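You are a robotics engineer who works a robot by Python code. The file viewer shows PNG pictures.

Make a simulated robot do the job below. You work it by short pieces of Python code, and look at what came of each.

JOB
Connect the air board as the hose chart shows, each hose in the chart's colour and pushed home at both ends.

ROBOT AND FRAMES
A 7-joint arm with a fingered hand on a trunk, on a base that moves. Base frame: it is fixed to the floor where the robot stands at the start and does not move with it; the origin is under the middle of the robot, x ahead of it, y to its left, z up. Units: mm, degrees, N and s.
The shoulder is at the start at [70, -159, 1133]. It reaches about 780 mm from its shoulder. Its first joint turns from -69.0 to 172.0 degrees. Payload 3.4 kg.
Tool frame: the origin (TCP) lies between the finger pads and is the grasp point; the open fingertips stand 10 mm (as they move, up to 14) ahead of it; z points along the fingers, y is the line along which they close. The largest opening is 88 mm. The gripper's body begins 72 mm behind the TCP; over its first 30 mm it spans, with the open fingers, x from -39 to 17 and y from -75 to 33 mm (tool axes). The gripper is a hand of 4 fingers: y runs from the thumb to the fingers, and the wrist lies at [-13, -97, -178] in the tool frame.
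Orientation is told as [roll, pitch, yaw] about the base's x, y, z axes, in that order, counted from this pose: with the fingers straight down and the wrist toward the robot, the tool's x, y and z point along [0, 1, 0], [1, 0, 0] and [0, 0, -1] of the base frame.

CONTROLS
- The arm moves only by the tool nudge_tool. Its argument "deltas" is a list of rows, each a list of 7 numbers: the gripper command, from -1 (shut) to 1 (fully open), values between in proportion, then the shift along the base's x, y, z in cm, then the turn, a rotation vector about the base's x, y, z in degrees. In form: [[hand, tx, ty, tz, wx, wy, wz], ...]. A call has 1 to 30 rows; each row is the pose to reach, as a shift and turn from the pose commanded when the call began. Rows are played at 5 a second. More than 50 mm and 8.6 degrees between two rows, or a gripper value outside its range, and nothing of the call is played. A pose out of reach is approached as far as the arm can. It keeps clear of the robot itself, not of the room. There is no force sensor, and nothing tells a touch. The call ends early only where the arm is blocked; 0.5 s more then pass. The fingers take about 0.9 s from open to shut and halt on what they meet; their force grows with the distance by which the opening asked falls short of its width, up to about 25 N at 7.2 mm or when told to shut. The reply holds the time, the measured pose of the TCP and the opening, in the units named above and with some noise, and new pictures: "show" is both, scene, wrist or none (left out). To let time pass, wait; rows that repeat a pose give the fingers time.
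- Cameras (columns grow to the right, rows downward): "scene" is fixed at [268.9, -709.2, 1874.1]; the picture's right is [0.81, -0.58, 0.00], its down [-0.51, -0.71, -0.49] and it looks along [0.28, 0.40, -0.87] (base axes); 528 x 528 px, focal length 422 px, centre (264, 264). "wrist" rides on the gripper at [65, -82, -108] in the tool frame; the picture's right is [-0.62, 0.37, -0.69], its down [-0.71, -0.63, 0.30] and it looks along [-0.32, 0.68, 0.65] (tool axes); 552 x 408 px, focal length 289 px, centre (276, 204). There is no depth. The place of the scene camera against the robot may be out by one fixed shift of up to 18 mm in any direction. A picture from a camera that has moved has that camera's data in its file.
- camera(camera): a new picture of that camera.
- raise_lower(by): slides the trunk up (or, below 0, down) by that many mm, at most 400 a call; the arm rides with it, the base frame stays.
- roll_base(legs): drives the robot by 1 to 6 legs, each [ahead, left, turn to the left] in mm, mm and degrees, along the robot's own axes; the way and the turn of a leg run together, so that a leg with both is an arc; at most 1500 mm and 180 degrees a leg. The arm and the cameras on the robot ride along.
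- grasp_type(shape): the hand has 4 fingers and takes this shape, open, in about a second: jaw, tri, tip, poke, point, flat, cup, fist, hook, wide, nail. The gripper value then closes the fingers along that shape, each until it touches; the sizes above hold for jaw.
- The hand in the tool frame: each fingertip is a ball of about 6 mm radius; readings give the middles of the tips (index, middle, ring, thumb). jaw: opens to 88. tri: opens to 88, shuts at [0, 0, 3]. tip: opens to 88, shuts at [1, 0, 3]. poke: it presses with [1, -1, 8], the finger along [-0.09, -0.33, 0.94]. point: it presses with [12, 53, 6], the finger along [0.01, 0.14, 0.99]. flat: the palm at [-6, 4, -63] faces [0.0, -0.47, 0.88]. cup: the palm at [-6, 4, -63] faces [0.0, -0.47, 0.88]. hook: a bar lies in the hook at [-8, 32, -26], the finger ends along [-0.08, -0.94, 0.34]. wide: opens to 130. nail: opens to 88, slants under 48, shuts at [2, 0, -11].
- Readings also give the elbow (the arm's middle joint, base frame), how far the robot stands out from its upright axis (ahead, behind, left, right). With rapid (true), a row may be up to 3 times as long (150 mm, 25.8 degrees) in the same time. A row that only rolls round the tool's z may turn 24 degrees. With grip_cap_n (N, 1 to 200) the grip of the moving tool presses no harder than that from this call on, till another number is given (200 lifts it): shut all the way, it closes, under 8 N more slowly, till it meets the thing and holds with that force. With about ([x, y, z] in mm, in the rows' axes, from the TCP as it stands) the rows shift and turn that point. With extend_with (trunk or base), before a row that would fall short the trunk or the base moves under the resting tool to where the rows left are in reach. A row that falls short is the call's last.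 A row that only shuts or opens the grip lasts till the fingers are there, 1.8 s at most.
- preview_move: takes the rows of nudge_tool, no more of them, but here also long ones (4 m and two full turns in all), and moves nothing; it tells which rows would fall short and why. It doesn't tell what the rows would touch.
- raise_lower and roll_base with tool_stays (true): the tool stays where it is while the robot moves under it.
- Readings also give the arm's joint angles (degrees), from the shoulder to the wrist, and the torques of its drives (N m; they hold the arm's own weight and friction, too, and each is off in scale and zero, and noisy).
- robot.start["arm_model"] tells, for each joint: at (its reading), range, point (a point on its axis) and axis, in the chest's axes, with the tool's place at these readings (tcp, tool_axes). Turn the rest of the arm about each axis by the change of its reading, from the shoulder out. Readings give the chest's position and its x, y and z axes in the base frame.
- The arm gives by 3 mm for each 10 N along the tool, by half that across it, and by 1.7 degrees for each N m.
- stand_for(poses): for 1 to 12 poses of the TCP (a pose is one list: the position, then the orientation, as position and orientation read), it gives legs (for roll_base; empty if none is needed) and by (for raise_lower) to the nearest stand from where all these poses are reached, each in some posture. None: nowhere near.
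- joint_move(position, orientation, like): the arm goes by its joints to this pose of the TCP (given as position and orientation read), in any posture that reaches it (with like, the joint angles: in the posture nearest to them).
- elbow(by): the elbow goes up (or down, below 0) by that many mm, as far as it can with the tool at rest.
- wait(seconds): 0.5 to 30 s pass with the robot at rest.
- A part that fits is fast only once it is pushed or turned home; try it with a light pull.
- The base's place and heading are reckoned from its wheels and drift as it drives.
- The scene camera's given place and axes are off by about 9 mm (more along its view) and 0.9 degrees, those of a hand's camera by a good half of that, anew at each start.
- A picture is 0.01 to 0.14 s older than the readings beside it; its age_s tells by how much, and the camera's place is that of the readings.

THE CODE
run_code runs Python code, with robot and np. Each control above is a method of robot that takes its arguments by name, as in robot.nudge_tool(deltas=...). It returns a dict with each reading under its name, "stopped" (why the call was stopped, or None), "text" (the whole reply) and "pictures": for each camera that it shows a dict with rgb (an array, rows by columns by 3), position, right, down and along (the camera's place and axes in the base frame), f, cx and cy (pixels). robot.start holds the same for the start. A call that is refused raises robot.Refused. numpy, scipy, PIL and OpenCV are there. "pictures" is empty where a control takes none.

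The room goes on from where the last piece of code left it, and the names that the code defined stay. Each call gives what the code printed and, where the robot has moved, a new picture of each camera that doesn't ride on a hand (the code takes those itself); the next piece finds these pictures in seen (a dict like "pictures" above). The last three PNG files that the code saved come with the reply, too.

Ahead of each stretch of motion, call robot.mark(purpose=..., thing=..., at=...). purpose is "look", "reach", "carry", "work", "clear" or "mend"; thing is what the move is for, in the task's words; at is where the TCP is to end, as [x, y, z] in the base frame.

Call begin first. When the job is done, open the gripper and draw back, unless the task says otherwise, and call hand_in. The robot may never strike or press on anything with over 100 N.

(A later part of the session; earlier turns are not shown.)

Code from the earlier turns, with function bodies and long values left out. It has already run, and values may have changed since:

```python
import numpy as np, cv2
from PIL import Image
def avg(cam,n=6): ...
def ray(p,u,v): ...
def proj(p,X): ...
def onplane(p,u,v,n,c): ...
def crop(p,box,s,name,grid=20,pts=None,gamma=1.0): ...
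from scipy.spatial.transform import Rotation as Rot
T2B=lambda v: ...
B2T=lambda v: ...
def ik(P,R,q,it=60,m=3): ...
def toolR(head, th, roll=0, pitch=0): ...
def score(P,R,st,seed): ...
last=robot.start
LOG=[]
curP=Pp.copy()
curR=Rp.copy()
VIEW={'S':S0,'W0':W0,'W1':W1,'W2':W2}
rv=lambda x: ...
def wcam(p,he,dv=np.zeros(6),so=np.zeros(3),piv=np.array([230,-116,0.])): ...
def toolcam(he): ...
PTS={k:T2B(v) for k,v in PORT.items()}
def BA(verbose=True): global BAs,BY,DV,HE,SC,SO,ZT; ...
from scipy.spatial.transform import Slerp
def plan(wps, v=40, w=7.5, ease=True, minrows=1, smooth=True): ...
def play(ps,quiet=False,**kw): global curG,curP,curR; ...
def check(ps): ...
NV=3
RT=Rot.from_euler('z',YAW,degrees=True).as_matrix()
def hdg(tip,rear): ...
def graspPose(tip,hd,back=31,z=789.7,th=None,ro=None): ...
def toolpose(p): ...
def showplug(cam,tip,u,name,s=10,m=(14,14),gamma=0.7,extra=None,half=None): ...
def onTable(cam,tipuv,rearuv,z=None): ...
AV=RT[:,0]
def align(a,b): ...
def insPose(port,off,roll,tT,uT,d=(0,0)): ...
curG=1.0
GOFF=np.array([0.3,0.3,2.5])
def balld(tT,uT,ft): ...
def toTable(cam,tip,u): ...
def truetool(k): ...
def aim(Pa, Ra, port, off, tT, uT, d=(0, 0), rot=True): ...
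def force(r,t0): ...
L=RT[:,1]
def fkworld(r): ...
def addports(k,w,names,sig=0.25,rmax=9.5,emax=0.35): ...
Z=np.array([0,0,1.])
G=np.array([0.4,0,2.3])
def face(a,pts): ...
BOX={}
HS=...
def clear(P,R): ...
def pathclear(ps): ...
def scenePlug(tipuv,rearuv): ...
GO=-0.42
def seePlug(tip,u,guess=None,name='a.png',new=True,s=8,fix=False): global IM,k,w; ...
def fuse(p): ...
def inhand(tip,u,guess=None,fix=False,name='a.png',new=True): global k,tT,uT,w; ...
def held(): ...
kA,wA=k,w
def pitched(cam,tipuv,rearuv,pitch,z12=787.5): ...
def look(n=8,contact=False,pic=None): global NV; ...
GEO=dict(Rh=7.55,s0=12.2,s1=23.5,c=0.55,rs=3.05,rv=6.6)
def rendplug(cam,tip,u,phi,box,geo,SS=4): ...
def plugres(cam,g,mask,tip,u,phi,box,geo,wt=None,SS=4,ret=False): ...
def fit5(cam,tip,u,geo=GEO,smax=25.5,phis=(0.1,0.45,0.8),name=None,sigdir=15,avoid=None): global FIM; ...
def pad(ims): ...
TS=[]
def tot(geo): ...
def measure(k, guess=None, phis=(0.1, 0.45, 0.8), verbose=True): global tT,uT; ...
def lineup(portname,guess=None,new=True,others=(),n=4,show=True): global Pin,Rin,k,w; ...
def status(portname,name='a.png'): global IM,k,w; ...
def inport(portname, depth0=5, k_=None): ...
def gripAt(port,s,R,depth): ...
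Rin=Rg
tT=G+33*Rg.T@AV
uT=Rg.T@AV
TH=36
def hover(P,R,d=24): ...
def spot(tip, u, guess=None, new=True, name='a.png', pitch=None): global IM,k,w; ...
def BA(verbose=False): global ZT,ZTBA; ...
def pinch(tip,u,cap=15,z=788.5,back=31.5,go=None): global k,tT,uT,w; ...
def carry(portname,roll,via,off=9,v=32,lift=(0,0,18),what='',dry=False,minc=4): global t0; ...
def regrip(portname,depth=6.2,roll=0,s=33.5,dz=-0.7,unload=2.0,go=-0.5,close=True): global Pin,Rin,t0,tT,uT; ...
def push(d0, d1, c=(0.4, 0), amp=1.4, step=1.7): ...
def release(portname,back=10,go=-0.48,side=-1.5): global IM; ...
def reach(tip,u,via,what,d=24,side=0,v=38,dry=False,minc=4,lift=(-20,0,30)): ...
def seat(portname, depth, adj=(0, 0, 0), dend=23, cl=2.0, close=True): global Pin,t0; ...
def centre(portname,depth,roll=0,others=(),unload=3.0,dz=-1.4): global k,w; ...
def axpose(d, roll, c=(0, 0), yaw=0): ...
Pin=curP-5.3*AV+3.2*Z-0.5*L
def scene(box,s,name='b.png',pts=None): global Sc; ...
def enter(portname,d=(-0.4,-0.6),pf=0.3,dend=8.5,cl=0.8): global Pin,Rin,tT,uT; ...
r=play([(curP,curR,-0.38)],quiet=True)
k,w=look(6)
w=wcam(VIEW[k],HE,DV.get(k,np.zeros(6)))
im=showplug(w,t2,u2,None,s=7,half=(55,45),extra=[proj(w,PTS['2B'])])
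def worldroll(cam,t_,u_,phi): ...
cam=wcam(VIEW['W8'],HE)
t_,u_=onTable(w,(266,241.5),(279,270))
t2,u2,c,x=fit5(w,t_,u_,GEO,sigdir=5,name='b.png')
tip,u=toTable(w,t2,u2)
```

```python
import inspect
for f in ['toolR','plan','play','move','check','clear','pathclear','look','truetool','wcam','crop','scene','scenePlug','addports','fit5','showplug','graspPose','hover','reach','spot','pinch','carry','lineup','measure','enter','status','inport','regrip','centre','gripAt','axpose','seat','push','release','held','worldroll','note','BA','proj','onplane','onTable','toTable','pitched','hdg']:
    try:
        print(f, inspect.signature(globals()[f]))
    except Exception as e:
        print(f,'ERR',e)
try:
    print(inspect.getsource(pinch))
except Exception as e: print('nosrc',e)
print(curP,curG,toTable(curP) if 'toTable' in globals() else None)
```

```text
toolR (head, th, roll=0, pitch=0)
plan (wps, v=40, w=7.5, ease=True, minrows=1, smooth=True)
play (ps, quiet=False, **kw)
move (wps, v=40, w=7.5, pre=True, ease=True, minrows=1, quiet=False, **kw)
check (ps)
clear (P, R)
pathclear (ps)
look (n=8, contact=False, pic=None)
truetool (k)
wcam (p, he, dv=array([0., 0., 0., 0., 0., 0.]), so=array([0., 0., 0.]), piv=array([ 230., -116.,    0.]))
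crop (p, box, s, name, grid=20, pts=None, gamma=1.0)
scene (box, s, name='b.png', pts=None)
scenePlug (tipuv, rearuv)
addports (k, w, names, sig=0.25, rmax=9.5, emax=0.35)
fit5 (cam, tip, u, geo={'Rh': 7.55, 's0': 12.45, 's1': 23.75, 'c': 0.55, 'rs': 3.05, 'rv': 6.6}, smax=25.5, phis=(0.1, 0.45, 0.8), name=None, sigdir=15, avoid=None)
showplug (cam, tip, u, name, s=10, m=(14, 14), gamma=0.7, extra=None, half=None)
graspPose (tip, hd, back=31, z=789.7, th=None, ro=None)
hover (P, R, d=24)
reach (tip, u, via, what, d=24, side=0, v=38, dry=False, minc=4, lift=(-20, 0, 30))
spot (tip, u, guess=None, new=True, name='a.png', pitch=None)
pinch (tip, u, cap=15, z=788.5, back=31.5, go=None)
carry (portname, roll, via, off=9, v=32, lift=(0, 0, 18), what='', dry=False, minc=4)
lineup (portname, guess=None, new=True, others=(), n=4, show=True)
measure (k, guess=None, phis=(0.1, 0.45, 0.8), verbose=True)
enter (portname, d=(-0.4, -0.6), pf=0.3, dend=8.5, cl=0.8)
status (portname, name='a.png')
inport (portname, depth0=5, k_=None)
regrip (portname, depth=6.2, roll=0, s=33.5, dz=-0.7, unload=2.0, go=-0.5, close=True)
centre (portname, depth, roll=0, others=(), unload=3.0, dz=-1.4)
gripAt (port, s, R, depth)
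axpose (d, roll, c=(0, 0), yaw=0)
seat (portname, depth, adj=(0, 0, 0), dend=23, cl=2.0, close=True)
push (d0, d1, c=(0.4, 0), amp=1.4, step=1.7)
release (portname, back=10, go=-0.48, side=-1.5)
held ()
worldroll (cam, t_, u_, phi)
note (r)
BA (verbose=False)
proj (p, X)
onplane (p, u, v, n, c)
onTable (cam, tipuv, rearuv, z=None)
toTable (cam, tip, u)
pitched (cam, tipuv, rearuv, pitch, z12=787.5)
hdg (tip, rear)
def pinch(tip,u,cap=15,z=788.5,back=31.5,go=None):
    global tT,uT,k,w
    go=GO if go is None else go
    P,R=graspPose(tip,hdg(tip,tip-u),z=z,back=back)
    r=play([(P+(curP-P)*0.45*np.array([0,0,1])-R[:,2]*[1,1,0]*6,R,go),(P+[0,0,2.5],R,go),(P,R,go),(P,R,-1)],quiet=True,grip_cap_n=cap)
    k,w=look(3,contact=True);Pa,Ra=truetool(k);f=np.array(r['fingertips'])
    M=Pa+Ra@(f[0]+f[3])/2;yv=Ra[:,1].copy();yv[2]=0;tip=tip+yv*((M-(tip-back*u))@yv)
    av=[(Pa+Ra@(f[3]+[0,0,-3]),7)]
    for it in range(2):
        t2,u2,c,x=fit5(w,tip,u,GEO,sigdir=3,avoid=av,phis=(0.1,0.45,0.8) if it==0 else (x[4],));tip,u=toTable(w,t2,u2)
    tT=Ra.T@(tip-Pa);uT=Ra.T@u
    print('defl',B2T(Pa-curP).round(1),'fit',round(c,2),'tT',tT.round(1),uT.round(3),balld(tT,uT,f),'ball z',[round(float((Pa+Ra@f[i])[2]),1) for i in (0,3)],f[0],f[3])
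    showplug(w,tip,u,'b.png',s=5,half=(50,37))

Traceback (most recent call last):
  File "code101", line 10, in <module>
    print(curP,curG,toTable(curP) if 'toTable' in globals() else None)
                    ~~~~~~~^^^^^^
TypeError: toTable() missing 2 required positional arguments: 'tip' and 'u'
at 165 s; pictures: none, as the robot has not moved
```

```python
k,w=look(8)
Image.fromarray(cv2.resize(w['rgb'],None,fx=2,fy=2,interpolation=cv2.INTER_CUBIC)).save('a.png')
scene((180,130,520,400),3.5,'b.png')
crop(w,(226,205,326,300),9,'c.png',grid=10,gamma=0.7)
print(B2T(curP),curG,last['fingertips'],G,GOFF,GO)
print(HS,BOX)
```

```text
[ 766.26202548 -448.80549882  855.83682726] -0.38 [[0.2, 19.3, 3.2], [-6.9, -2.8, -40.4], [-21.3, -6.6, -47.1], [-0.2, -20.3, 2.1]] [0.4 0.  2.3] [0.3 0.3 2.5] -0.42
[('wrist', [-13, -97, -178], 40), ('w2', [-13, -65, -135], 36), ('palm', [-11, -30, -95], 32), ('palm2', [-11, 8, -85], 29), ('cam', [68, -89, -114], 16), ('stalk', [30, -80, -125], 8), ('thenar', [0, -35, -60], 20), ('knuck', [-2, 32, -30], 15), ('thumb', [0, -28, -18], 12)] {'door': (array([ 794.5       , -534.19955795, 1062.46184014]), array([ 850.        , -294.96290452, 1108.29253819])), 'pusher': (array([ 794.        , -496.71284015,  955.51551725]), array([ 850.        , -386.7830546 , 1004.33306285])), 'gripper': (array([ 792.5       , -321.0390994 ,  972.14821476]), array([ 850.        , -234.70779232, 1020.51808171])), 'chuck': (array([ 792.5       , -697.0026896 ,  950.05594618]), array([ 850.        , -607.32806279, 1000.33839724])), 'supply': (array([ 792.5       , -211.00352729,  876.0037221 ]), array([ 850.        , -160.30783874,  937.42317713])), 'manifold': (array([ 792.4       , -626.93809222,  840.05764054]), array([ 850.        , -267.63520914,  887.00672875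])), 'valves': (array([ 797.       , -610.6938658,  894.5607118]), array([ 850.        , -323.0652772 ,  915.38895876])), 'doorrod': (array([ 800.        , -665.66269591, 1079.42705168]), array([ 850.        , -538.47692086, 1100.27551964])), 'pushrod': (array([ 800.        , -540.86891182,  973.61342728]), array([ 850.        , -498.93757689, 1007.0039717 ])), 'disc': (array([ 785.        , -729.09347358,  958.73891418]), array([ 850.        , -706.70819529, 1019.756761  ])), 'jaws': (array([ 803.        , -229.68251328,  981.02020187]), array([ 850.       , -199.6392458, 1012.1570198])), 'board': (array([ 832, -745,  780]), array([ 850, -130, 1150]))}
at 165 s; pictures: a.png, b.png, c.png
```

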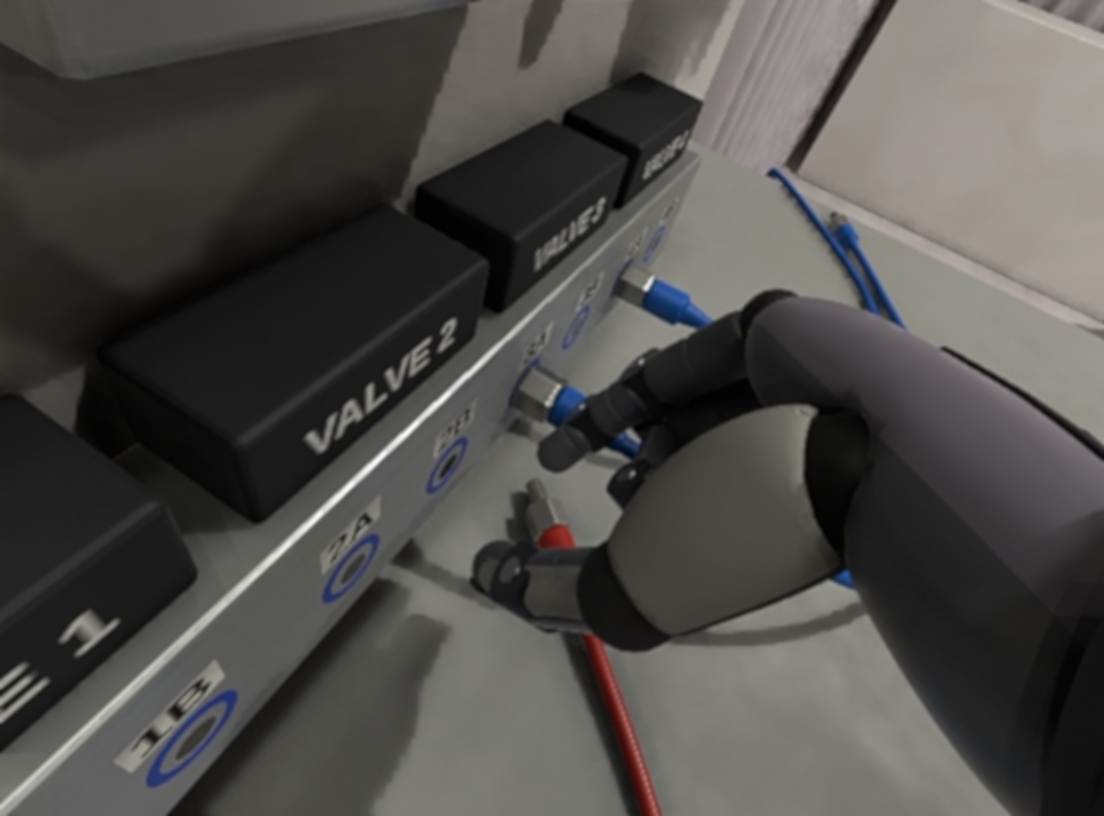

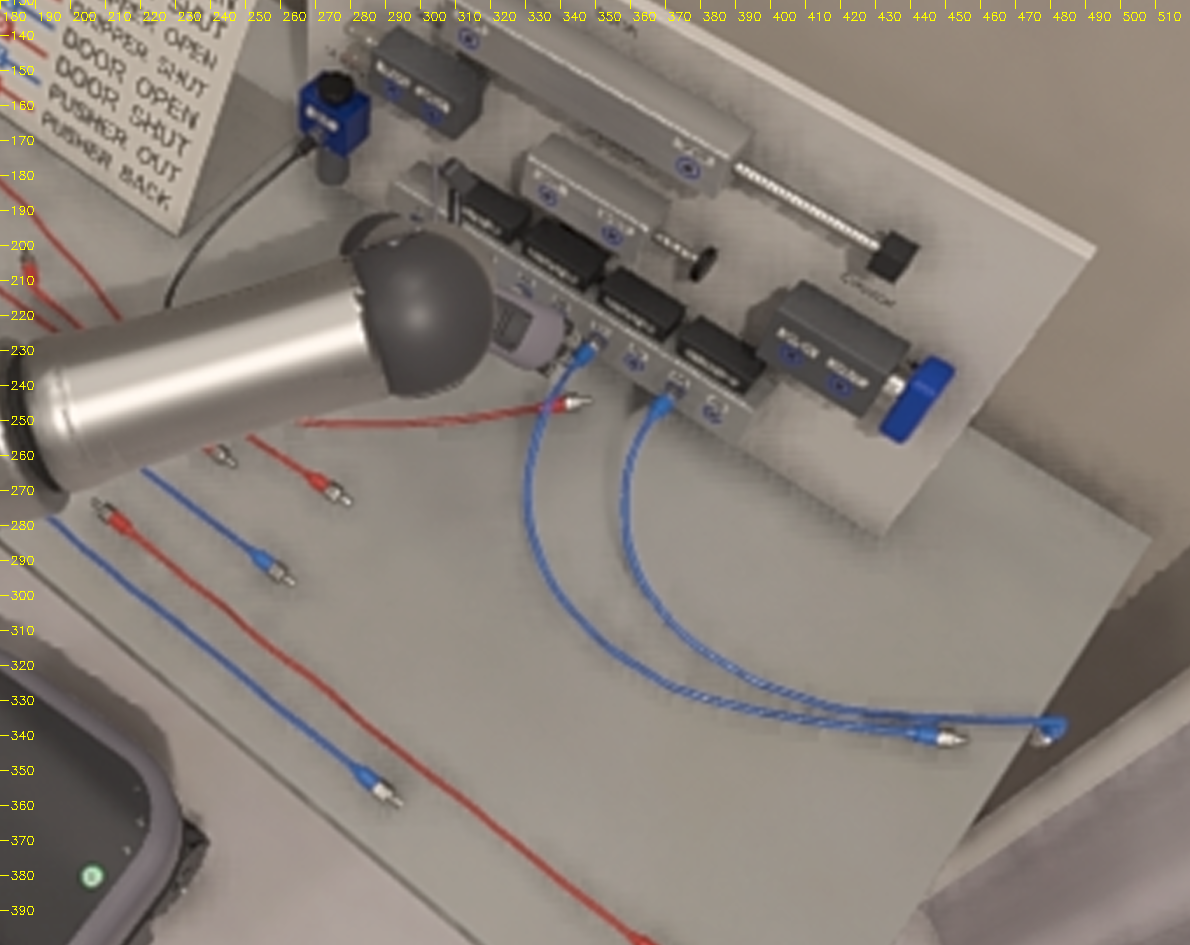

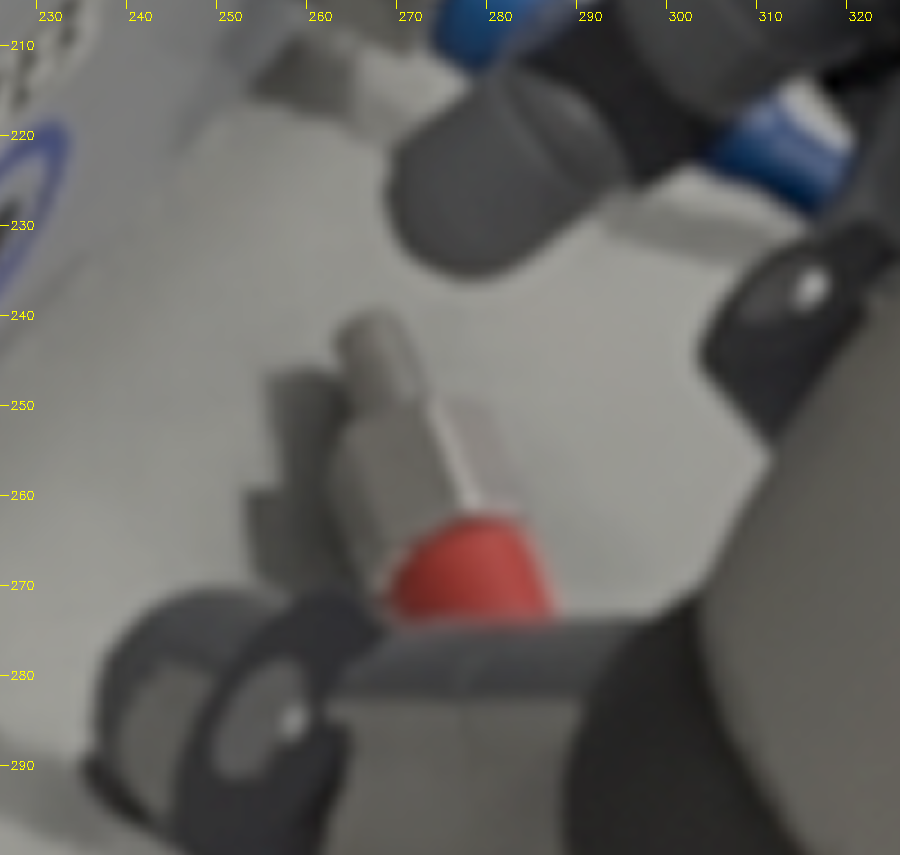

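```python
for r in LOG[-45:]:
    f=np.array(r['fingertips']);print(r['clock'],B2T(r['position']).round(0),'sep',round(np.linalg.norm(f[0]-f[3]),1),f[0],f[3])
tip,u=onTable(w,(266.5,241.5),(279,270))
tip,u=spot(tip,u,new=False)
ts,us,hs=scenePlug((349,244.5),(336,245.7));print(B2T(ts),hs)
for th in (40,44,48):
    P,R=graspPose(tip,hdg(tip,tip-u),back=28,z=788,th=th);print(th,B2T(P).round(1),clear(P,R))
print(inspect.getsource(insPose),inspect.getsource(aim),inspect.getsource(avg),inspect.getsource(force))
```

```text
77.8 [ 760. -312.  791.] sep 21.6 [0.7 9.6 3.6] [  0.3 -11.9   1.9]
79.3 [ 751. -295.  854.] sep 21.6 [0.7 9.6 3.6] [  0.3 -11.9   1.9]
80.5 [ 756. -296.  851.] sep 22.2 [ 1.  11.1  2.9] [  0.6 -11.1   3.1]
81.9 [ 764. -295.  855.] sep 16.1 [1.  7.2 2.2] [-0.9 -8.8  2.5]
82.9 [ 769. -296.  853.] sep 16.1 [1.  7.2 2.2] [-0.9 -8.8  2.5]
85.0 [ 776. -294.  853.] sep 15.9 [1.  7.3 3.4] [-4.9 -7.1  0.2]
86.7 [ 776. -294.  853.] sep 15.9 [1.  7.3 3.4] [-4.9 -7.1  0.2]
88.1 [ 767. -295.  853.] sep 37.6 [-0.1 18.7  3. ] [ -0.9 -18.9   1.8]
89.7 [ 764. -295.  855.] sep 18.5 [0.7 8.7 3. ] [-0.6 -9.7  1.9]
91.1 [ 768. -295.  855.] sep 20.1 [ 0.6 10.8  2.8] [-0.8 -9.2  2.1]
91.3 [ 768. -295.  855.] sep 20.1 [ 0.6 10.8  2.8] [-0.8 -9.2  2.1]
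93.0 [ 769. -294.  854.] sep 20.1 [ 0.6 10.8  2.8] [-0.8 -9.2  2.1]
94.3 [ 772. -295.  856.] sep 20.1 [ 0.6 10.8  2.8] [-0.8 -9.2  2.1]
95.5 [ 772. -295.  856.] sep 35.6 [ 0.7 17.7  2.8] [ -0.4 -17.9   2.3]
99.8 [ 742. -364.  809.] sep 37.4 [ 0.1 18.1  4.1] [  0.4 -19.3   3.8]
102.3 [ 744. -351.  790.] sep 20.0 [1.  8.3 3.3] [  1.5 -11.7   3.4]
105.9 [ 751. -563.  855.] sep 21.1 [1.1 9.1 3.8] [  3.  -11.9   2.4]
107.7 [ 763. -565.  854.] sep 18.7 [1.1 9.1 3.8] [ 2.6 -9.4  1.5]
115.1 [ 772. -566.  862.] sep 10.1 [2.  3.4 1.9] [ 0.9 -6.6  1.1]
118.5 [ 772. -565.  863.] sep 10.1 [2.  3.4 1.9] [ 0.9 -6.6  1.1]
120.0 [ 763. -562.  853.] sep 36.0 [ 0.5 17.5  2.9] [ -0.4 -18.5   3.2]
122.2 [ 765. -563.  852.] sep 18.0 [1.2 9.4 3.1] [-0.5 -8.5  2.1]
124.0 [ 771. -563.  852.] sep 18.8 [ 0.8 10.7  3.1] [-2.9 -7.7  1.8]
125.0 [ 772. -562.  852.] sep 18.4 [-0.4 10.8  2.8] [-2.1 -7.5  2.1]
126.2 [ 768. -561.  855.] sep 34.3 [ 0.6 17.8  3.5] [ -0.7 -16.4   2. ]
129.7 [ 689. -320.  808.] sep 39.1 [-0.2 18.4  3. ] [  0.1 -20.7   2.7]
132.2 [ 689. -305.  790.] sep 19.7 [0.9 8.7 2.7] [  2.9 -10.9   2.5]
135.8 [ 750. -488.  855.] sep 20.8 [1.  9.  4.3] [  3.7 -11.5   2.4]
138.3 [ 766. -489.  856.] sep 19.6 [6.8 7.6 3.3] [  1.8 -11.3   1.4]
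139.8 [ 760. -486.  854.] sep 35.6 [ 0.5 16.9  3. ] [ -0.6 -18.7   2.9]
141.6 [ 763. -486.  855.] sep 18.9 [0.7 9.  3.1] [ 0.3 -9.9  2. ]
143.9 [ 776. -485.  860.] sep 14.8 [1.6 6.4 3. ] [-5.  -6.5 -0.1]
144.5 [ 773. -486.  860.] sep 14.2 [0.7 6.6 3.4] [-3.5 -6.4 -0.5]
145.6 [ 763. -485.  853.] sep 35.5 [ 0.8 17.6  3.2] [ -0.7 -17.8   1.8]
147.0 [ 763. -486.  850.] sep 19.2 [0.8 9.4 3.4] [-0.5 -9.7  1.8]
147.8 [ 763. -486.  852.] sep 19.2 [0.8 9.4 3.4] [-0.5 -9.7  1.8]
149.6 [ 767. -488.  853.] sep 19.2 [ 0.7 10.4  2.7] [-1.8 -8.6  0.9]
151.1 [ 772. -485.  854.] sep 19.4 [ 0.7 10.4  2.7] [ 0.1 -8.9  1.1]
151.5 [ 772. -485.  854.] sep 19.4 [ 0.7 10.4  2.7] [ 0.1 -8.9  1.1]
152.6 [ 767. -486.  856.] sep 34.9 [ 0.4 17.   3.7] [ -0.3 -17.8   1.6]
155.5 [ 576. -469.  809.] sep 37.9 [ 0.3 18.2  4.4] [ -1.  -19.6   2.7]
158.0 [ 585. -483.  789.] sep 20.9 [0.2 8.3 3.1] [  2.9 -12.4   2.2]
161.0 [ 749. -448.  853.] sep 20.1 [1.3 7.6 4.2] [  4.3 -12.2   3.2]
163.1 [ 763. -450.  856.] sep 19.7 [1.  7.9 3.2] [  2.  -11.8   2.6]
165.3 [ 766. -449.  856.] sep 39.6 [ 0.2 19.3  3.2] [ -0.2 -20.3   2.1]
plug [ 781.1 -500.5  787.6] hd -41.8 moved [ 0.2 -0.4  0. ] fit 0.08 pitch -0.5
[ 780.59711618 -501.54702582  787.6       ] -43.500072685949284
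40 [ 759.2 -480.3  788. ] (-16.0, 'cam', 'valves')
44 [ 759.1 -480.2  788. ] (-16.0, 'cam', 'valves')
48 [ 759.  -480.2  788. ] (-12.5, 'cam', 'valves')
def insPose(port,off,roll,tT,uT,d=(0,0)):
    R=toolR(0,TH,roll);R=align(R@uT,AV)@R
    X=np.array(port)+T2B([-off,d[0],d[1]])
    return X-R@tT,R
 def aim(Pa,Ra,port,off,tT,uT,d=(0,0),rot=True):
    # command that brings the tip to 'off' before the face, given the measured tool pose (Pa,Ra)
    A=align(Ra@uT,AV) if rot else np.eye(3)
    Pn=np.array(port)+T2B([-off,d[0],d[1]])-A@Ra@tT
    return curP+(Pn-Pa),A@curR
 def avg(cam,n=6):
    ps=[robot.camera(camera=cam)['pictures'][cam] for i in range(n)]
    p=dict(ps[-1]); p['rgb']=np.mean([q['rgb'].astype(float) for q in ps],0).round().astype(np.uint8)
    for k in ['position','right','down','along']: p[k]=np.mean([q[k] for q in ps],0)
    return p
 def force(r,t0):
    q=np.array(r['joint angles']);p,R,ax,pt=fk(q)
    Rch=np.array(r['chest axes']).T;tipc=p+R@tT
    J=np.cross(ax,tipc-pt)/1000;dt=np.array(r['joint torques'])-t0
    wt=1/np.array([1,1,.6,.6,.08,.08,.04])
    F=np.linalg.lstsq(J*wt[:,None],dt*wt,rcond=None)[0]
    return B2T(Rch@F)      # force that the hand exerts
at 165 s; pictures: a.png
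```

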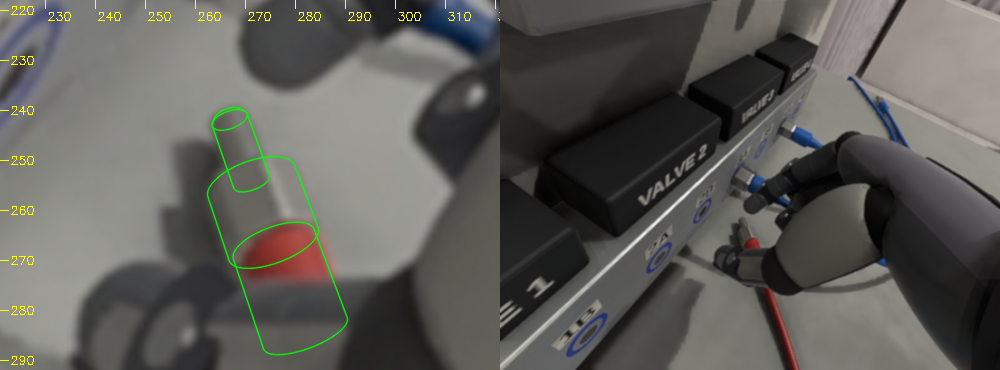

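```python
def gp2(tip,u,back,hd,th,ro=-3,zb=786.6):
    R=toolR(hd,th,ro);P=np.array(tip)-back*u-R@GOFF;P[2]=zb-(R@G)[2];return P,R
for hd in (-42,-36,-30,-24):
    print(hd,[ (th,)+clear(*gp2(tip,u,29,hd,th)) for th in (42,46,50,54)])
for th in (42,46,50,54):
    P,R=gp2(tip,u,29,-34,th);f=np.array(last['fingertips']);print(th,[round((P+R@x)[2],1) for x in f],check([(P,R,GO)]))
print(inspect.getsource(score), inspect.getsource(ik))
```

```text
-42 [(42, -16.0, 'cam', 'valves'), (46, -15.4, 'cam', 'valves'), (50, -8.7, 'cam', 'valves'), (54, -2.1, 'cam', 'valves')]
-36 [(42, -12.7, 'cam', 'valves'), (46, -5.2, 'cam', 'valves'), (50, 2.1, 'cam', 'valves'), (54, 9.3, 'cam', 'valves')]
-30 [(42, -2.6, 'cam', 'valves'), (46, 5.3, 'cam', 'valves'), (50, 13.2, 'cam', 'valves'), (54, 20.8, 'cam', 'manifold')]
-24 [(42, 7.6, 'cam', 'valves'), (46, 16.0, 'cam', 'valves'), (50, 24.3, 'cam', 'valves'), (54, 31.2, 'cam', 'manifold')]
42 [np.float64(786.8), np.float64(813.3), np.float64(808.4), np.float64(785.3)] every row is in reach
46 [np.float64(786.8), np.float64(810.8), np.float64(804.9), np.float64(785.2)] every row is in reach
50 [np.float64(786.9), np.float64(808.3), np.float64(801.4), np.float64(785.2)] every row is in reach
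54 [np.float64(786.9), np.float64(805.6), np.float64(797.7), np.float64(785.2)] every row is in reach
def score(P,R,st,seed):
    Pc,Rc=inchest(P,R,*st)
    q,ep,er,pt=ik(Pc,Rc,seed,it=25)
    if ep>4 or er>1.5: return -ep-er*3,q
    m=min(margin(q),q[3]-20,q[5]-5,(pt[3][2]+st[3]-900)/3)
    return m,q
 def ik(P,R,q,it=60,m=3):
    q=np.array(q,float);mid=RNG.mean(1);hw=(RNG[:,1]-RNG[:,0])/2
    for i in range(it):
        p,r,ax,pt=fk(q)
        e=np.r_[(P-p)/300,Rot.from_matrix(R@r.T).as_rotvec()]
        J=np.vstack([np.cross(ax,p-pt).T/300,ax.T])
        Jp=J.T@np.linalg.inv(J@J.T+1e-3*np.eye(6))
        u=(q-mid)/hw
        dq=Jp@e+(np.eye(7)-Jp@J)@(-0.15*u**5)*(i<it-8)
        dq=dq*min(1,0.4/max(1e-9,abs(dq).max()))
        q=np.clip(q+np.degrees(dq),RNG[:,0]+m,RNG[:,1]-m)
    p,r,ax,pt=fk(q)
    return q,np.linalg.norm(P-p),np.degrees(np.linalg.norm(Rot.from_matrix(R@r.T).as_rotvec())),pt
at 165 s; pictures: scene
```

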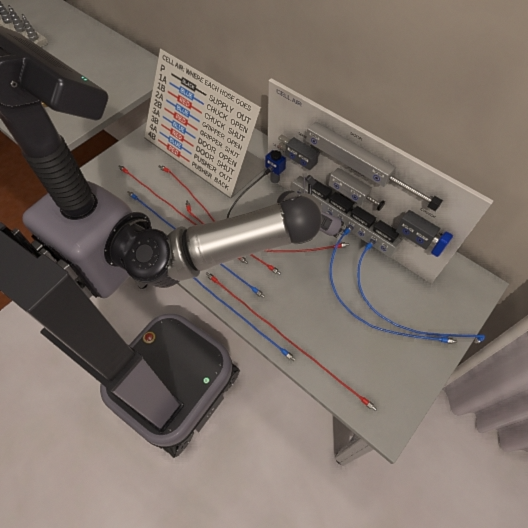

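```python
for kk,p in VIEW.items():
    if p.get('contact') and 'cmd' in p and 'read' in p:
        Pa,Ra=truetool(kk);c=p['cmd'];r=p['read']
        if B2T(Pa)[2]<800: continue
        f=np.array(r['fingertips'])
        print(kk,r['clock'],'cmd',B2T(c[0]).round(1),'defl',B2T(Pa-c[0]).round(1),'rot',B2T(Rot.from_matrix(Ra@c[1].T).as_rotvec(degrees=True)).round(1),'q',np.round(r['joint angles']).astype(int).tolist(),'tq',np.round(r['joint torques'],1).tolist())
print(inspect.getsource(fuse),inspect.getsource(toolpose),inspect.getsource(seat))
print(last['text'])
```

```text
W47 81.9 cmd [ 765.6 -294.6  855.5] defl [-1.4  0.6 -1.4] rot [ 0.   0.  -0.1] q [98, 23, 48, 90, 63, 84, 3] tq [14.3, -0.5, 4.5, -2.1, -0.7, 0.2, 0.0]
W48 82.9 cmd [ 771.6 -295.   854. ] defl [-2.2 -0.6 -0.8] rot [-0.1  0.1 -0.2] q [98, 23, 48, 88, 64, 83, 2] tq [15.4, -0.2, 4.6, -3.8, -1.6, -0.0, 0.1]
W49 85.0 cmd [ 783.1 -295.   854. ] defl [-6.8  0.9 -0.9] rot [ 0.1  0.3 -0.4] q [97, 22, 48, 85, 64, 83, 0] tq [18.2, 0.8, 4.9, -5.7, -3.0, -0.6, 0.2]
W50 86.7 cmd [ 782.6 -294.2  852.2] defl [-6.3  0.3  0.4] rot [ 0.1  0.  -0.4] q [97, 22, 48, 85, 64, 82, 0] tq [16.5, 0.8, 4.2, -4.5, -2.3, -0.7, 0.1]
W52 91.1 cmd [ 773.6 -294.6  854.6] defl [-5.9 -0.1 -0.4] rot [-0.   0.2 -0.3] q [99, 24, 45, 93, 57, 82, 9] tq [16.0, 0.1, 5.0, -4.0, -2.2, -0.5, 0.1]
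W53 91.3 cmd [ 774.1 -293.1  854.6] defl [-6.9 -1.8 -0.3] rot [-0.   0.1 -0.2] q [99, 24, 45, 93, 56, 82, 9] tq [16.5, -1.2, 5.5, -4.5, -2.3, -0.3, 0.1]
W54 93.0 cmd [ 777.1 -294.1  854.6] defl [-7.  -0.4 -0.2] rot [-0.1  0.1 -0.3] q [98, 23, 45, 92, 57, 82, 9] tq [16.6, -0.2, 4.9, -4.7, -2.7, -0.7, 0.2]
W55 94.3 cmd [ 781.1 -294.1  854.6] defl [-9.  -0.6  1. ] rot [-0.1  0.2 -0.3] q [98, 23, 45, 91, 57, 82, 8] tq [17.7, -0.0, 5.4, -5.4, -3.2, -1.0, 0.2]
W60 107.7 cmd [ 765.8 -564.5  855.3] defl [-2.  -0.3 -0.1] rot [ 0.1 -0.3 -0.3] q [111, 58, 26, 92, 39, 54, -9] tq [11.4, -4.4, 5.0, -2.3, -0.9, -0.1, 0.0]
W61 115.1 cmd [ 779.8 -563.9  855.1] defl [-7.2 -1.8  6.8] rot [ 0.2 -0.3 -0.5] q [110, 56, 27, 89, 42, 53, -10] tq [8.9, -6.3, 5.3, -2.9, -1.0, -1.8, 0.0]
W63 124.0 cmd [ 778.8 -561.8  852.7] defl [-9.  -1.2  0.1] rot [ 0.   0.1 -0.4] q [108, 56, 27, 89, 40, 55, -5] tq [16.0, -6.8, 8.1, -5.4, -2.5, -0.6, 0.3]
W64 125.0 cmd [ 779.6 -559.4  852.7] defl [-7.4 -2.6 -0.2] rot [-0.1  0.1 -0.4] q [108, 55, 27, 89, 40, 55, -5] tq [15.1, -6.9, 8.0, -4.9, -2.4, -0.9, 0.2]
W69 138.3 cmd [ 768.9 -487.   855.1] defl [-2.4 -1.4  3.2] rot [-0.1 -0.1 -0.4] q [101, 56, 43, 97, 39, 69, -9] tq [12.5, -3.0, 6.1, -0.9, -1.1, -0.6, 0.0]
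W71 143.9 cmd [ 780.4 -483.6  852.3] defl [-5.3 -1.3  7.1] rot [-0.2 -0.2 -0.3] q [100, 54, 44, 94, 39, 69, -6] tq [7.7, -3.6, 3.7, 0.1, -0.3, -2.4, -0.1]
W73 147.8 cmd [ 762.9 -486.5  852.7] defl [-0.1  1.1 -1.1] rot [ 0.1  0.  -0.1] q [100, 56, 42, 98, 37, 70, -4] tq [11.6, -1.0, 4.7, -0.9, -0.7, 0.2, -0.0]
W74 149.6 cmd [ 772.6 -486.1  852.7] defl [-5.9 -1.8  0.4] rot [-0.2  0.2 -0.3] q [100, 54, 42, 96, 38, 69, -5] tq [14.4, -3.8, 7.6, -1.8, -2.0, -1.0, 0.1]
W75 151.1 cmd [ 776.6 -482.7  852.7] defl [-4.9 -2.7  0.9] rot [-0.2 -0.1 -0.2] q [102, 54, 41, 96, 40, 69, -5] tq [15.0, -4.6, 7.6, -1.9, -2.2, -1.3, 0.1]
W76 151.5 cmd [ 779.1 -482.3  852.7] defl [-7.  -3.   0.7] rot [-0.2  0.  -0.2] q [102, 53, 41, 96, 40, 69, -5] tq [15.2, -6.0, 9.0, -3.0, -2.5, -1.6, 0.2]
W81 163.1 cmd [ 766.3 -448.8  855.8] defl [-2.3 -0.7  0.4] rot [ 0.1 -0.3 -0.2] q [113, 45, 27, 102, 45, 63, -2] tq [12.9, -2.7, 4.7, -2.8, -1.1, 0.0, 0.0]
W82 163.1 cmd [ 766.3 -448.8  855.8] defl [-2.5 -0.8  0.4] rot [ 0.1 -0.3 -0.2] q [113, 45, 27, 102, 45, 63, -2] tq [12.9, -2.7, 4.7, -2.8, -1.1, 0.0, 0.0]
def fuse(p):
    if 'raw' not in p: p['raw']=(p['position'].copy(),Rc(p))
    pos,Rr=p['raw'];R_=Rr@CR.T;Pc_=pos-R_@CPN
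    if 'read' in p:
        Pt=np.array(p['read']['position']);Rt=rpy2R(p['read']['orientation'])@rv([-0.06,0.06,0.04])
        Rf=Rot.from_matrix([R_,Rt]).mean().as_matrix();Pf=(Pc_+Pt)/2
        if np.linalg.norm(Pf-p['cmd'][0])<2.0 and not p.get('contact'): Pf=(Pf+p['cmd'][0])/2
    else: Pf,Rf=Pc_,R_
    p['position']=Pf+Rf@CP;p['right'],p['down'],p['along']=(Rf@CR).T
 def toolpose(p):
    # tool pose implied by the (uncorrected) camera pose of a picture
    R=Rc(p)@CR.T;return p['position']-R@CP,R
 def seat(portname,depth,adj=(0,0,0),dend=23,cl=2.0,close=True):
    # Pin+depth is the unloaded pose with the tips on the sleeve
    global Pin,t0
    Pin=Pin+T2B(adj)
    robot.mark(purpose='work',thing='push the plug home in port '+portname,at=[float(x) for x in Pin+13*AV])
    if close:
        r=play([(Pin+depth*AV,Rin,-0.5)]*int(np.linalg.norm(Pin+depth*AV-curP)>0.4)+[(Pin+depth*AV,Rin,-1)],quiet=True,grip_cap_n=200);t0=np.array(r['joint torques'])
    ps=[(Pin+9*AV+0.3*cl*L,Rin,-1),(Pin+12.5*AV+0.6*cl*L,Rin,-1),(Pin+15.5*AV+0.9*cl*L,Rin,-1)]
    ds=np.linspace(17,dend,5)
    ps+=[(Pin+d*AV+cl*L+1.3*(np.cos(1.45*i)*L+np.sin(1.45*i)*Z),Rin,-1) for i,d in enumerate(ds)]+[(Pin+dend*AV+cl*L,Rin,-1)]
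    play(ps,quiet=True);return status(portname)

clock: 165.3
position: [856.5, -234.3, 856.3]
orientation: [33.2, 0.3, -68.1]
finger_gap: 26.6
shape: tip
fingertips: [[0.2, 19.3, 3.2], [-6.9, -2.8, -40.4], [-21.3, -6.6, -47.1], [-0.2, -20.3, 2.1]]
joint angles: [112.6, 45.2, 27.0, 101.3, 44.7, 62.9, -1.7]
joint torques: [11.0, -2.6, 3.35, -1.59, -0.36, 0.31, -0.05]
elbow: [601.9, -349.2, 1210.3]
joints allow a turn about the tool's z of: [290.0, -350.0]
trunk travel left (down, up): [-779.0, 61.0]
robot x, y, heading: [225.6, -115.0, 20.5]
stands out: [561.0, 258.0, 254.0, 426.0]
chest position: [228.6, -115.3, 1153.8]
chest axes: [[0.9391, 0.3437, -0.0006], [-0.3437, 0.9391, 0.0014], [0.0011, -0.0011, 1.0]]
at 165 s; pictures: none, as the robot has not moved
```

```python
sp=np.array([(343,234),(338,241),(334,247),(331,255),(329.5,265),(330,275),(332,287),(337,299),(345,310)],float)
for uv in [(288,204),(312,223),(422,289)]:
    o,d=ray(w,*uv);ts=np.arange(100,400,0.5);X=o+ts[:,None]*d;q=proj(SC,X)
    dense=np.concatenate([np.linspace(sp[i],sp[i+1],30) for i in range(len(sp)-1)])
    e=np.linalg.norm(q[:,None]-dense[None],axis=2).min(1);i=e.argmin();print(uv,B2T(X[i]).round(1),e[i].round(2))
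for uv in sp[3:]:
    print(uv,[B2T(onplane(SC,*uv,[0,0,1],z))[:2].round(0) for z in (784,810,835)])
P,R=gp2(tip,u,29,-31,48);print(B2T(P),clear(P,R))
for d in (0,24,45):
    Ph=hover(P,R,d);print(d,[(n,B2T(Ph+R@np.array(c,float)).round(0).tolist(),r_) for n,c,r_ in HS if n in('knuck','palm2')],B2T(Ph+R@[0,19,3]).round(0))
```

```text
(288, 204) [ 773.9 -486.   853.7] 5.35
(312, 223) [ 755.5 -482.8  853.5] 0.13
(422, 289) [ 675.2 -500.2  834. ] 0.08
[331. 255.] [array([ 717., -481.]), array([ 702., -487.]), array([ 688., -493.])]
[329.5 265. ] [array([ 686., -498.]), array([ 672., -504.]), array([ 658., -509.])]
[330. 275.] [array([ 660., -518.]), array([ 646., -524.]), array([ 633., -529.])]
[332. 287.] [array([ 632., -546.]), array([ 619., -550.]), array([ 606., -555.])]
[337. 299.] [array([ 610., -578.]), array([ 598., -583.]), array([ 586., -586.])]
[345. 310.] [array([ 597., -615.]), array([ 585., -618.]), array([ 573., -621.])]
[ 757.97160198 -479.76383304  787.8400407 ] (7.5, 'cam', 'valves')
0 [('palm2', [695.0, -448.0, 837.0], 29), ('knuck', [722.0, -494.0, 808.0], 15)] [ 750. -497.  787.]
24 [('palm2', [680.0, -438.0, 853.0], 29), ('knuck', [707.0, -484.0, 824.0], 15)] [ 735. -487.  803.]
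45 [('palm2', [667.0, -430.0, 867.0], 29), ('knuck', [694.0, -476.0, 838.0], 15)] [ 722. -479.  817.]
at 165 s; pictures: none, as the robot has not moved
```

```python
ims=[]
for kk in ['W79','W80','W81','W82']:
    if kk not in VIEW: continue
    ww=wcam(VIEW[kk],HE,DV.get(kk,np.zeros(6)));c=proj(toolcam(HE),G);print(kk,VIEW[kk]['read']['clock'])
    ims.append(crop(ww,(int(c[0]-60),int(c[1]-50),int(c[0]+40),int(c[1]+35)),6,None,grid=10,gamma=0.65,pts=[proj(ww,PTS['2B'])]))
Image.fromarray(np.vstack([np.hstack(ims[:2]),np.hstack(ims[2:4])])).save('a.png')
```

```text
W79 158.0
W80 161.0
W81 163.1
W82 163.1
at 165 s; pictures: a.png
```

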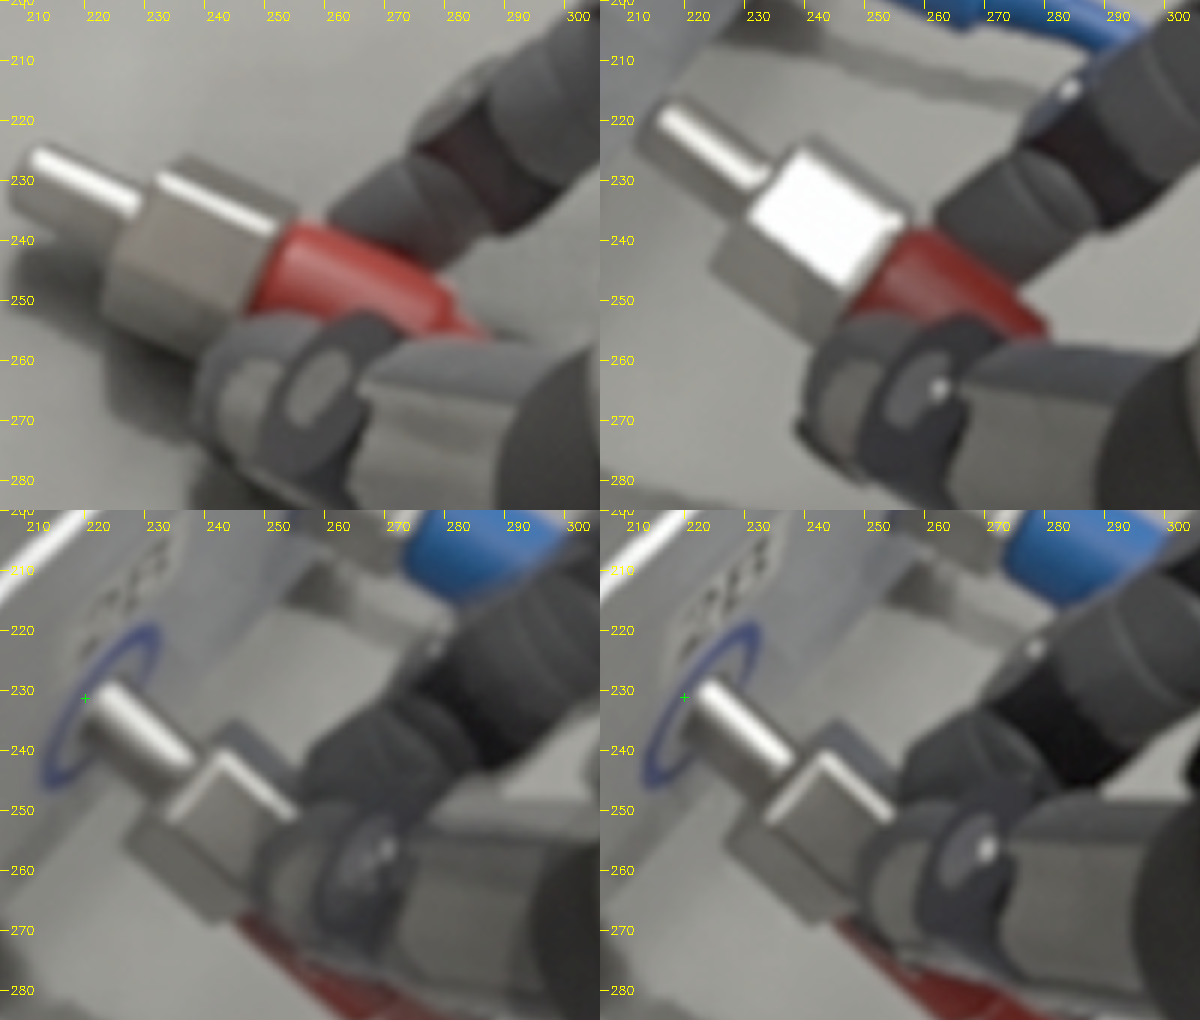

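```python
t2,u2,c,x=fit5(w,tip,u,GEO,sigdir=3);print('roll',worldroll(w,t2,u2,x[4]),c)
P,R=gp2(tip,u,28,-31,48)
sl=Slerp([0,1],Rot.from_matrix([curR,R]))
wps=[(T2B([744,-441,834]),sl(0.45).as_matrix(),GO),(T2B([738,-453,812]),sl(0.9).as_matrix(),GO),(hover(P,R,24),R,GO)]
ps=plan(wps,v=30,w=7);print(len(ps),pathclear(ps),check(ps))
assert pathclear(ps)[0]>4
robot.mark(purpose='mend',thing='red hose plug that fell in front of 2B',at=[float(x) for x in P])
play(ps)
tip,u=spot(tip,u)
```

```text
roll 2.80982130323252 0.09124601484145035
7 (23.0, 'cam', 'valves') every row is in reach
t 167.3 tcp [ 743.9 -469.9  802.9] err [ 0.   0.6 -1. ] 0.2 gap 25.7 q [91, 31, 36, 82, 58, 85, 30]
plug [ 781.7 -500.7  787.6] hd -40.8 moved [ 0.5 -0.2  0. ] fit 0.1 pitch -1.2
at 167 s; pictures: scene, a.png
```

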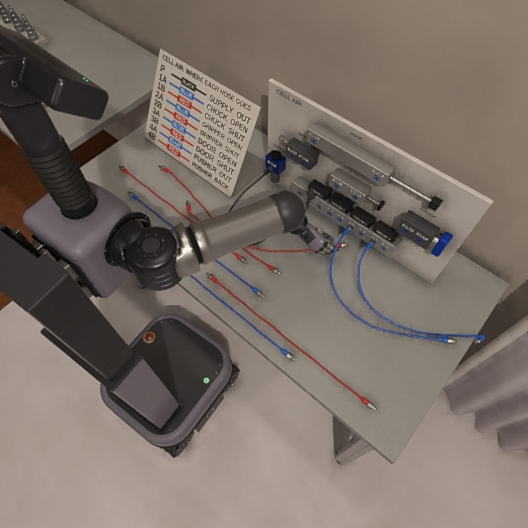

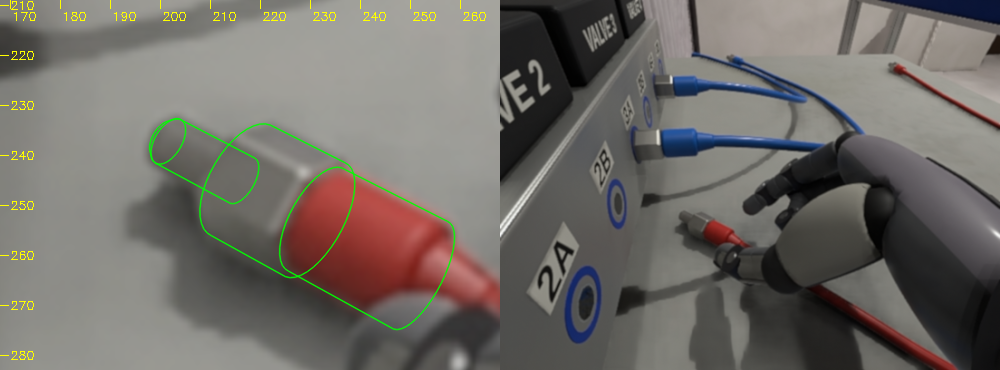

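```python
def pinch(tip,u,cap=7,back=28,hd=None,th=None,ro=-3,zb=786.4,go=None,n=2):
    global tT,uT,k,w
    go=GO if go is None else go;th=TH if th is None else th
    P,R=gp2(tip,u,back,hdg(tip,tip-u) if hd is None else hd,th,ro,zb)
    r=play([(P+(curP-P)*0.45*np.array([0,0,1])-R[:,2]*[1,1,0]*6,R,go),(P+[0,0,2.5],R,go),(P,R,go),(P,R,-1)],quiet=True,grip_cap_n=cap)
    k,w=look(n,contact=True);Pa,Ra=truetool(k);f=np.array(r['fingertips'])
    M=Pa+Ra@(f[0]+f[3])/2;yv=Ra[:,1].copy();yv[2]=0;tip=tip+yv*((M-(tip-back*u))@yv)
    av=[(Pa+Ra@(f[3]+[0,0,-3]),7)]
    for it in range(2):
        t2,u2,c,x=fit5(w,tip,u,GEO,sigdir=3,avoid=av,phis=(0.1,0.45,0.8) if it==0 else (x[4],));tip,u=toTable(w,t2,u2)
    tT=Ra.T@(tip-Pa);uT=Ra.T@u
    print('t',r['clock'],'defl',B2T(Pa-curP).round(1),'fit',round(c,2),'tT',tT.round(1),uT.round(3),balld(tT,uT,f),'ball z',[round(float((Pa+Ra@f[i])[2]),1) for i in (0,3)],f[0],f[3])
    showplug(w,tip,u,'b.png',s=5,half=(50,37));return c
def measure(k,guess=None,phis=(0.1,0.45,0.8),verbose=True):
    global tT,uT,MC,MH
    Pa,Ra=truetool(k);w=wcam(VIEW[k],HE,DV.get(k,np.zeros(6)));t_=Pa+Ra@tT;u_=Ra@uT
    f=np.array(VIEW[k]['read']['fingertips']);b0,b1=Pa+Ra@f[0],Pa+Ra@f[3];M=(b0+b1)/2;yv=Ra[:,1]
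    av=[(Pa+Ra@(f[3]+[0,0,-3]),7)]
    if guess is not None:
        o,d=ray(w,*guess);t2=o+d*np.linalg.norm(t_-o);g_=t_-29*u_;u_=(t2-g_)/np.linalg.norm(t2-g_);t_=t2
    else:
        s=(t_-M)@u_;g_=t_-s*u_;cs=[]
        for an in (0,6):
            uu=rv(yv*an)@u_
            if uu[2]<u_[2]: uu=rv(-yv*an)@u_
            cs.append(fit5(w,g_+s*uu,uu,GEO,phis=phis,avoid=av))
        t_,u_,c,x=min(cs,key=lambda q:q[2])
    for it in range(2):
        t_,u_,c,x=fit5(w,t_,u_,GEO,phis=phis if it==0 else (x[4],),avoid=av)
        s=(t_-M)@u_;Gp=t_-s*u_;Q=t_-18*u_;v=Q-w['position'];v/=np.linalg.norm(v)
        t_=t_+v*((M-Gp)@yv)/(v@yv)
    tT=Ra.T@(t_-Pa);uT=Ra.T@u_;s=(t_-M)@u_;off=Ra.T@(t_-s*u_-M);hgt=off@np.cross(uT,[0,1,0])*-1;MC,MH=c,hgt
    if verbose: print('t',VIEW[k]['read']['clock'],'fit',round(c,2),'dir',B2T(u_).round(3),'s',round(s,1),'axis above tips',round(hgt,1),'lean',round(np.degrees(np.arctan2(uT[2],uT[0])),1),'tips',f[0],f[3])
    return Pa,Ra,w
def enter(portname,d=(-0.3,-0.4),pf=0.3,dend=9,cl=0.8,cap=11):
    global Pin,Rin,tT,uT
    Pa,Ra=truetool(k);X=PTS[portname]+d[0]*L+d[1]*Z
    f=np.array(VIEW[k]['read']['fingertips']);s=(tT-(f[0]+f[3])/2)@uT;gT=tT-s*uT
    rot=B2T(Rot.from_matrix(align(Ra@uT,AV)).as_rotvec(degrees=True));A0=rv(T2B([0,rot[1]*pf,rot[2]]))
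    if np.linalg.norm([rot[1]*pf,rot[2]])>8: A0=rv(Rot.from_matrix(A0).as_rotvec(degrees=True)*8/np.linalg.norm([rot[1]*pf,rot[2]]))
    P0=curP+(X-Ra@tT-Pa);R0=curR
    Rin=A0@curR;Pin=curP+(X-s*AV-A0@Ra@gT-Pa)
    gap=-(Pa+Ra@tT-PTS[portname])@AV
    sl=Slerp([0,1],Rot.from_matrix([R0,Rin]));mix=lambda s,x,c=0:(P0+(Pin-P0)*s+x*AV+c*L,sl(s).as_matrix(),-1)
    ps=([mix(0,-4)] if gap>6 else [])+[mix(0,-1.5),mix(0,1.3),mix(0.4,3.2),mix(0.8,5.5,cl/2),mix(1,dend,cl)]
    robot.mark(purpose='work',thing='push the plug home in port '+portname,at=[float(x) for x in Pin+13*AV])
    uT=(A0@Ra).T@AV;tT=gT+s*uT
    return play(ps,quiet=True,grip_cap_n=cap)
c=pinch(tip,u,cap=7,back=28,hd=-31.5,th=48)
assert held() and c<0.3
carry('2B',0,[([745,-458,816],0.45),([740,-447,842],0.85)],lift=(-2,2,11),v=26,what='red hose plug to 2B')
assert held()
lineup('2B',others=['2A'],n=3)
Pa,Ra=truetool(k);e=B2T(Pa+Ra@tT-PTS['2B'])
if MC<0.25 and np.hypot(e[1],e[2])<7:
    enter('2B');status('2B','c.png');print(last['clock'])
```

```text
t 169.7 defl [0.1 0.  1.6] fit 0.24 tT [19.1  0.6 23.7] [0.664 0.086 0.743] [(26.7, 9.7), (29.3, 11.2)] ball z [787.4, 788.5] [0.3 8.  3.7] [  1.4 -13.    1.6]
7 rows (10.2, 'cam', 'valves') every row is in reach
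t 171.6 tcp [ 752.5 -448.3  854.8] err [-0.4 -0.3  1.3] 0.2 gap 6.1 q [111, 44, 22, 108, 27, 70, 24]
held
2B [ 0.8 -0.4] 0.04 ; 2A [ 0.9 -0.5] 0.04 ; 
t 171.6 fit 0.19 dir [0.993 0.009 0.121] s 28.5 axis above tips 0.1 lean 41.3 tips [0.3 8.  3.7] [  1.6 -14.3   2.8]
tip-port [-8.6  1.9  4.2] port [ 792.2 -446.1  852. ]
defl [-7.8 -2.5  0.7] F [14.1  3.6  0.3] tips [1.4 7.9 4.2] [  2.1 -12.8   2.2] sep 20.8 tip-port [ 1.5 -2.3 -0.5]
173.4
at 173 s; pictures: scene, b.png, a.png, c.png
```

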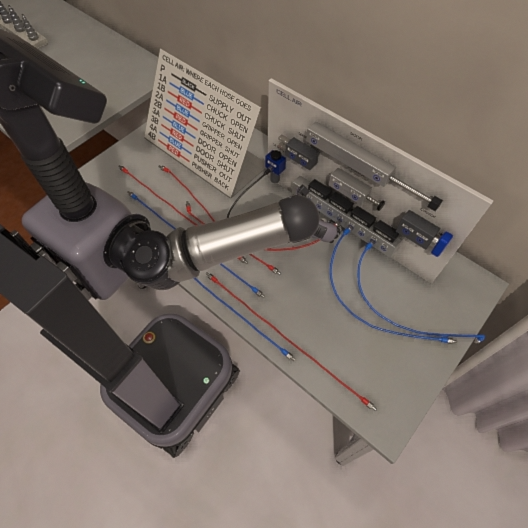

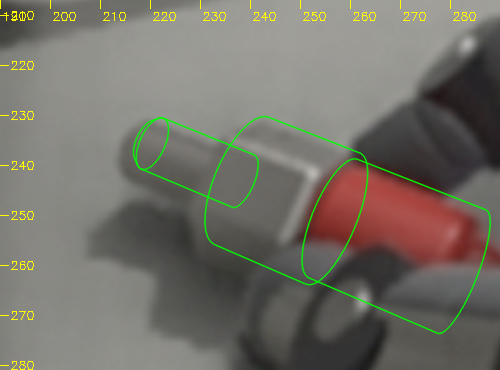

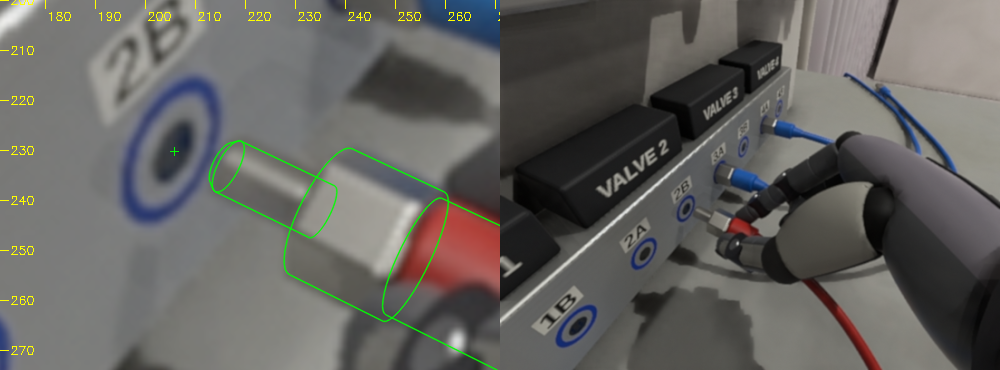

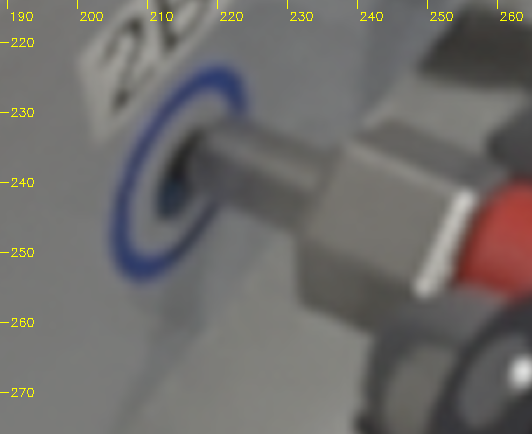

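```python
k,w=look(6,contact=True);addports(k,w,['2A','1B','3B'])
Pa,Ra=truetool(k);f=np.array(last['fingertips']);X=PTS['2B']
av=[(Pa+Ra@(f[3]+[0,0,-3]),7)]
t_=Pa+Ra@tT-1.5*AV;u_=Ra@uT
for it in range(3):
    t_,u_,c,x=fit5(w,t_,u_,GEO,avoid=av+[(t_+2*u_,3)],phis=(0.1,0.45,0.8) if it==0 else (x[4],))
    q=proj(w,t_);t3=onplane(w,*q,AV,X@AV);print(round(c,2),B2T(t_-X).round(1),B2T(u_).round(3),'on face',B2T(t3-X).round(1),q.round(1),proj(w,X).round(1))
    t_=t3
M=Pa+Ra@(f[0]+f[3])/2;print('tips mid',B2T(M-X).round(1),'defl',B2T(Pa-curP).round(1))
showplug(w,t_,u_,'a.png',s=9,extra=[proj(w,X)],half=(45,35))
for kk in (k,'W%d'%(NV-3)):
    print(kk,B2T(truetool(kk)[0]).round(1),B2T(VIEW[kk]['cmd'][0]).round(1),B2T(VIEW[kk]['read']['position']).round(1),DV.get(kk))
```

```text
2A [-0.5  0.1] 0.05 ; 1B [-0.7 -0. ] 0.07 ; 3B [ 0.1 -0.1] 0.11 ; 
0.19 [-0.1 -3.3 -0.5] [ 0.999 -0.04  -0.019] on face [-0.  -3.4 -0.6] [219.1 235.3] [215.4 238.8]
0.19 [ 0.  -3.3 -0.6] [ 0.999 -0.032 -0.018] on face [-0.  -3.2 -0.6] [218.9 235.4] [215.4 238.8]
0.18 [-0.  -3.3 -0.6] [ 0.999 -0.035 -0.02 ] on face [-0.  -3.3 -0.6] [219.  235.4] [215.4 238.8]
tips mid [-26.4  -2.9   0.2] defl [-7.8 -2.5  0.7]
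W89 [ 762.4 -451.7  853.2] [ 770.2 -449.1  852.5] [ 762.6 -452.3  853.5] None
W87 [ 752.5 -447.9  854.1] [ 752.9 -448.   853.5] [ 752.5 -448.3  854.8] [ 0.09992866  0.35754333 -0.04786011  0.01226906 -0.00256293  0.01415124]
at 173 s; pictures: a.png
```

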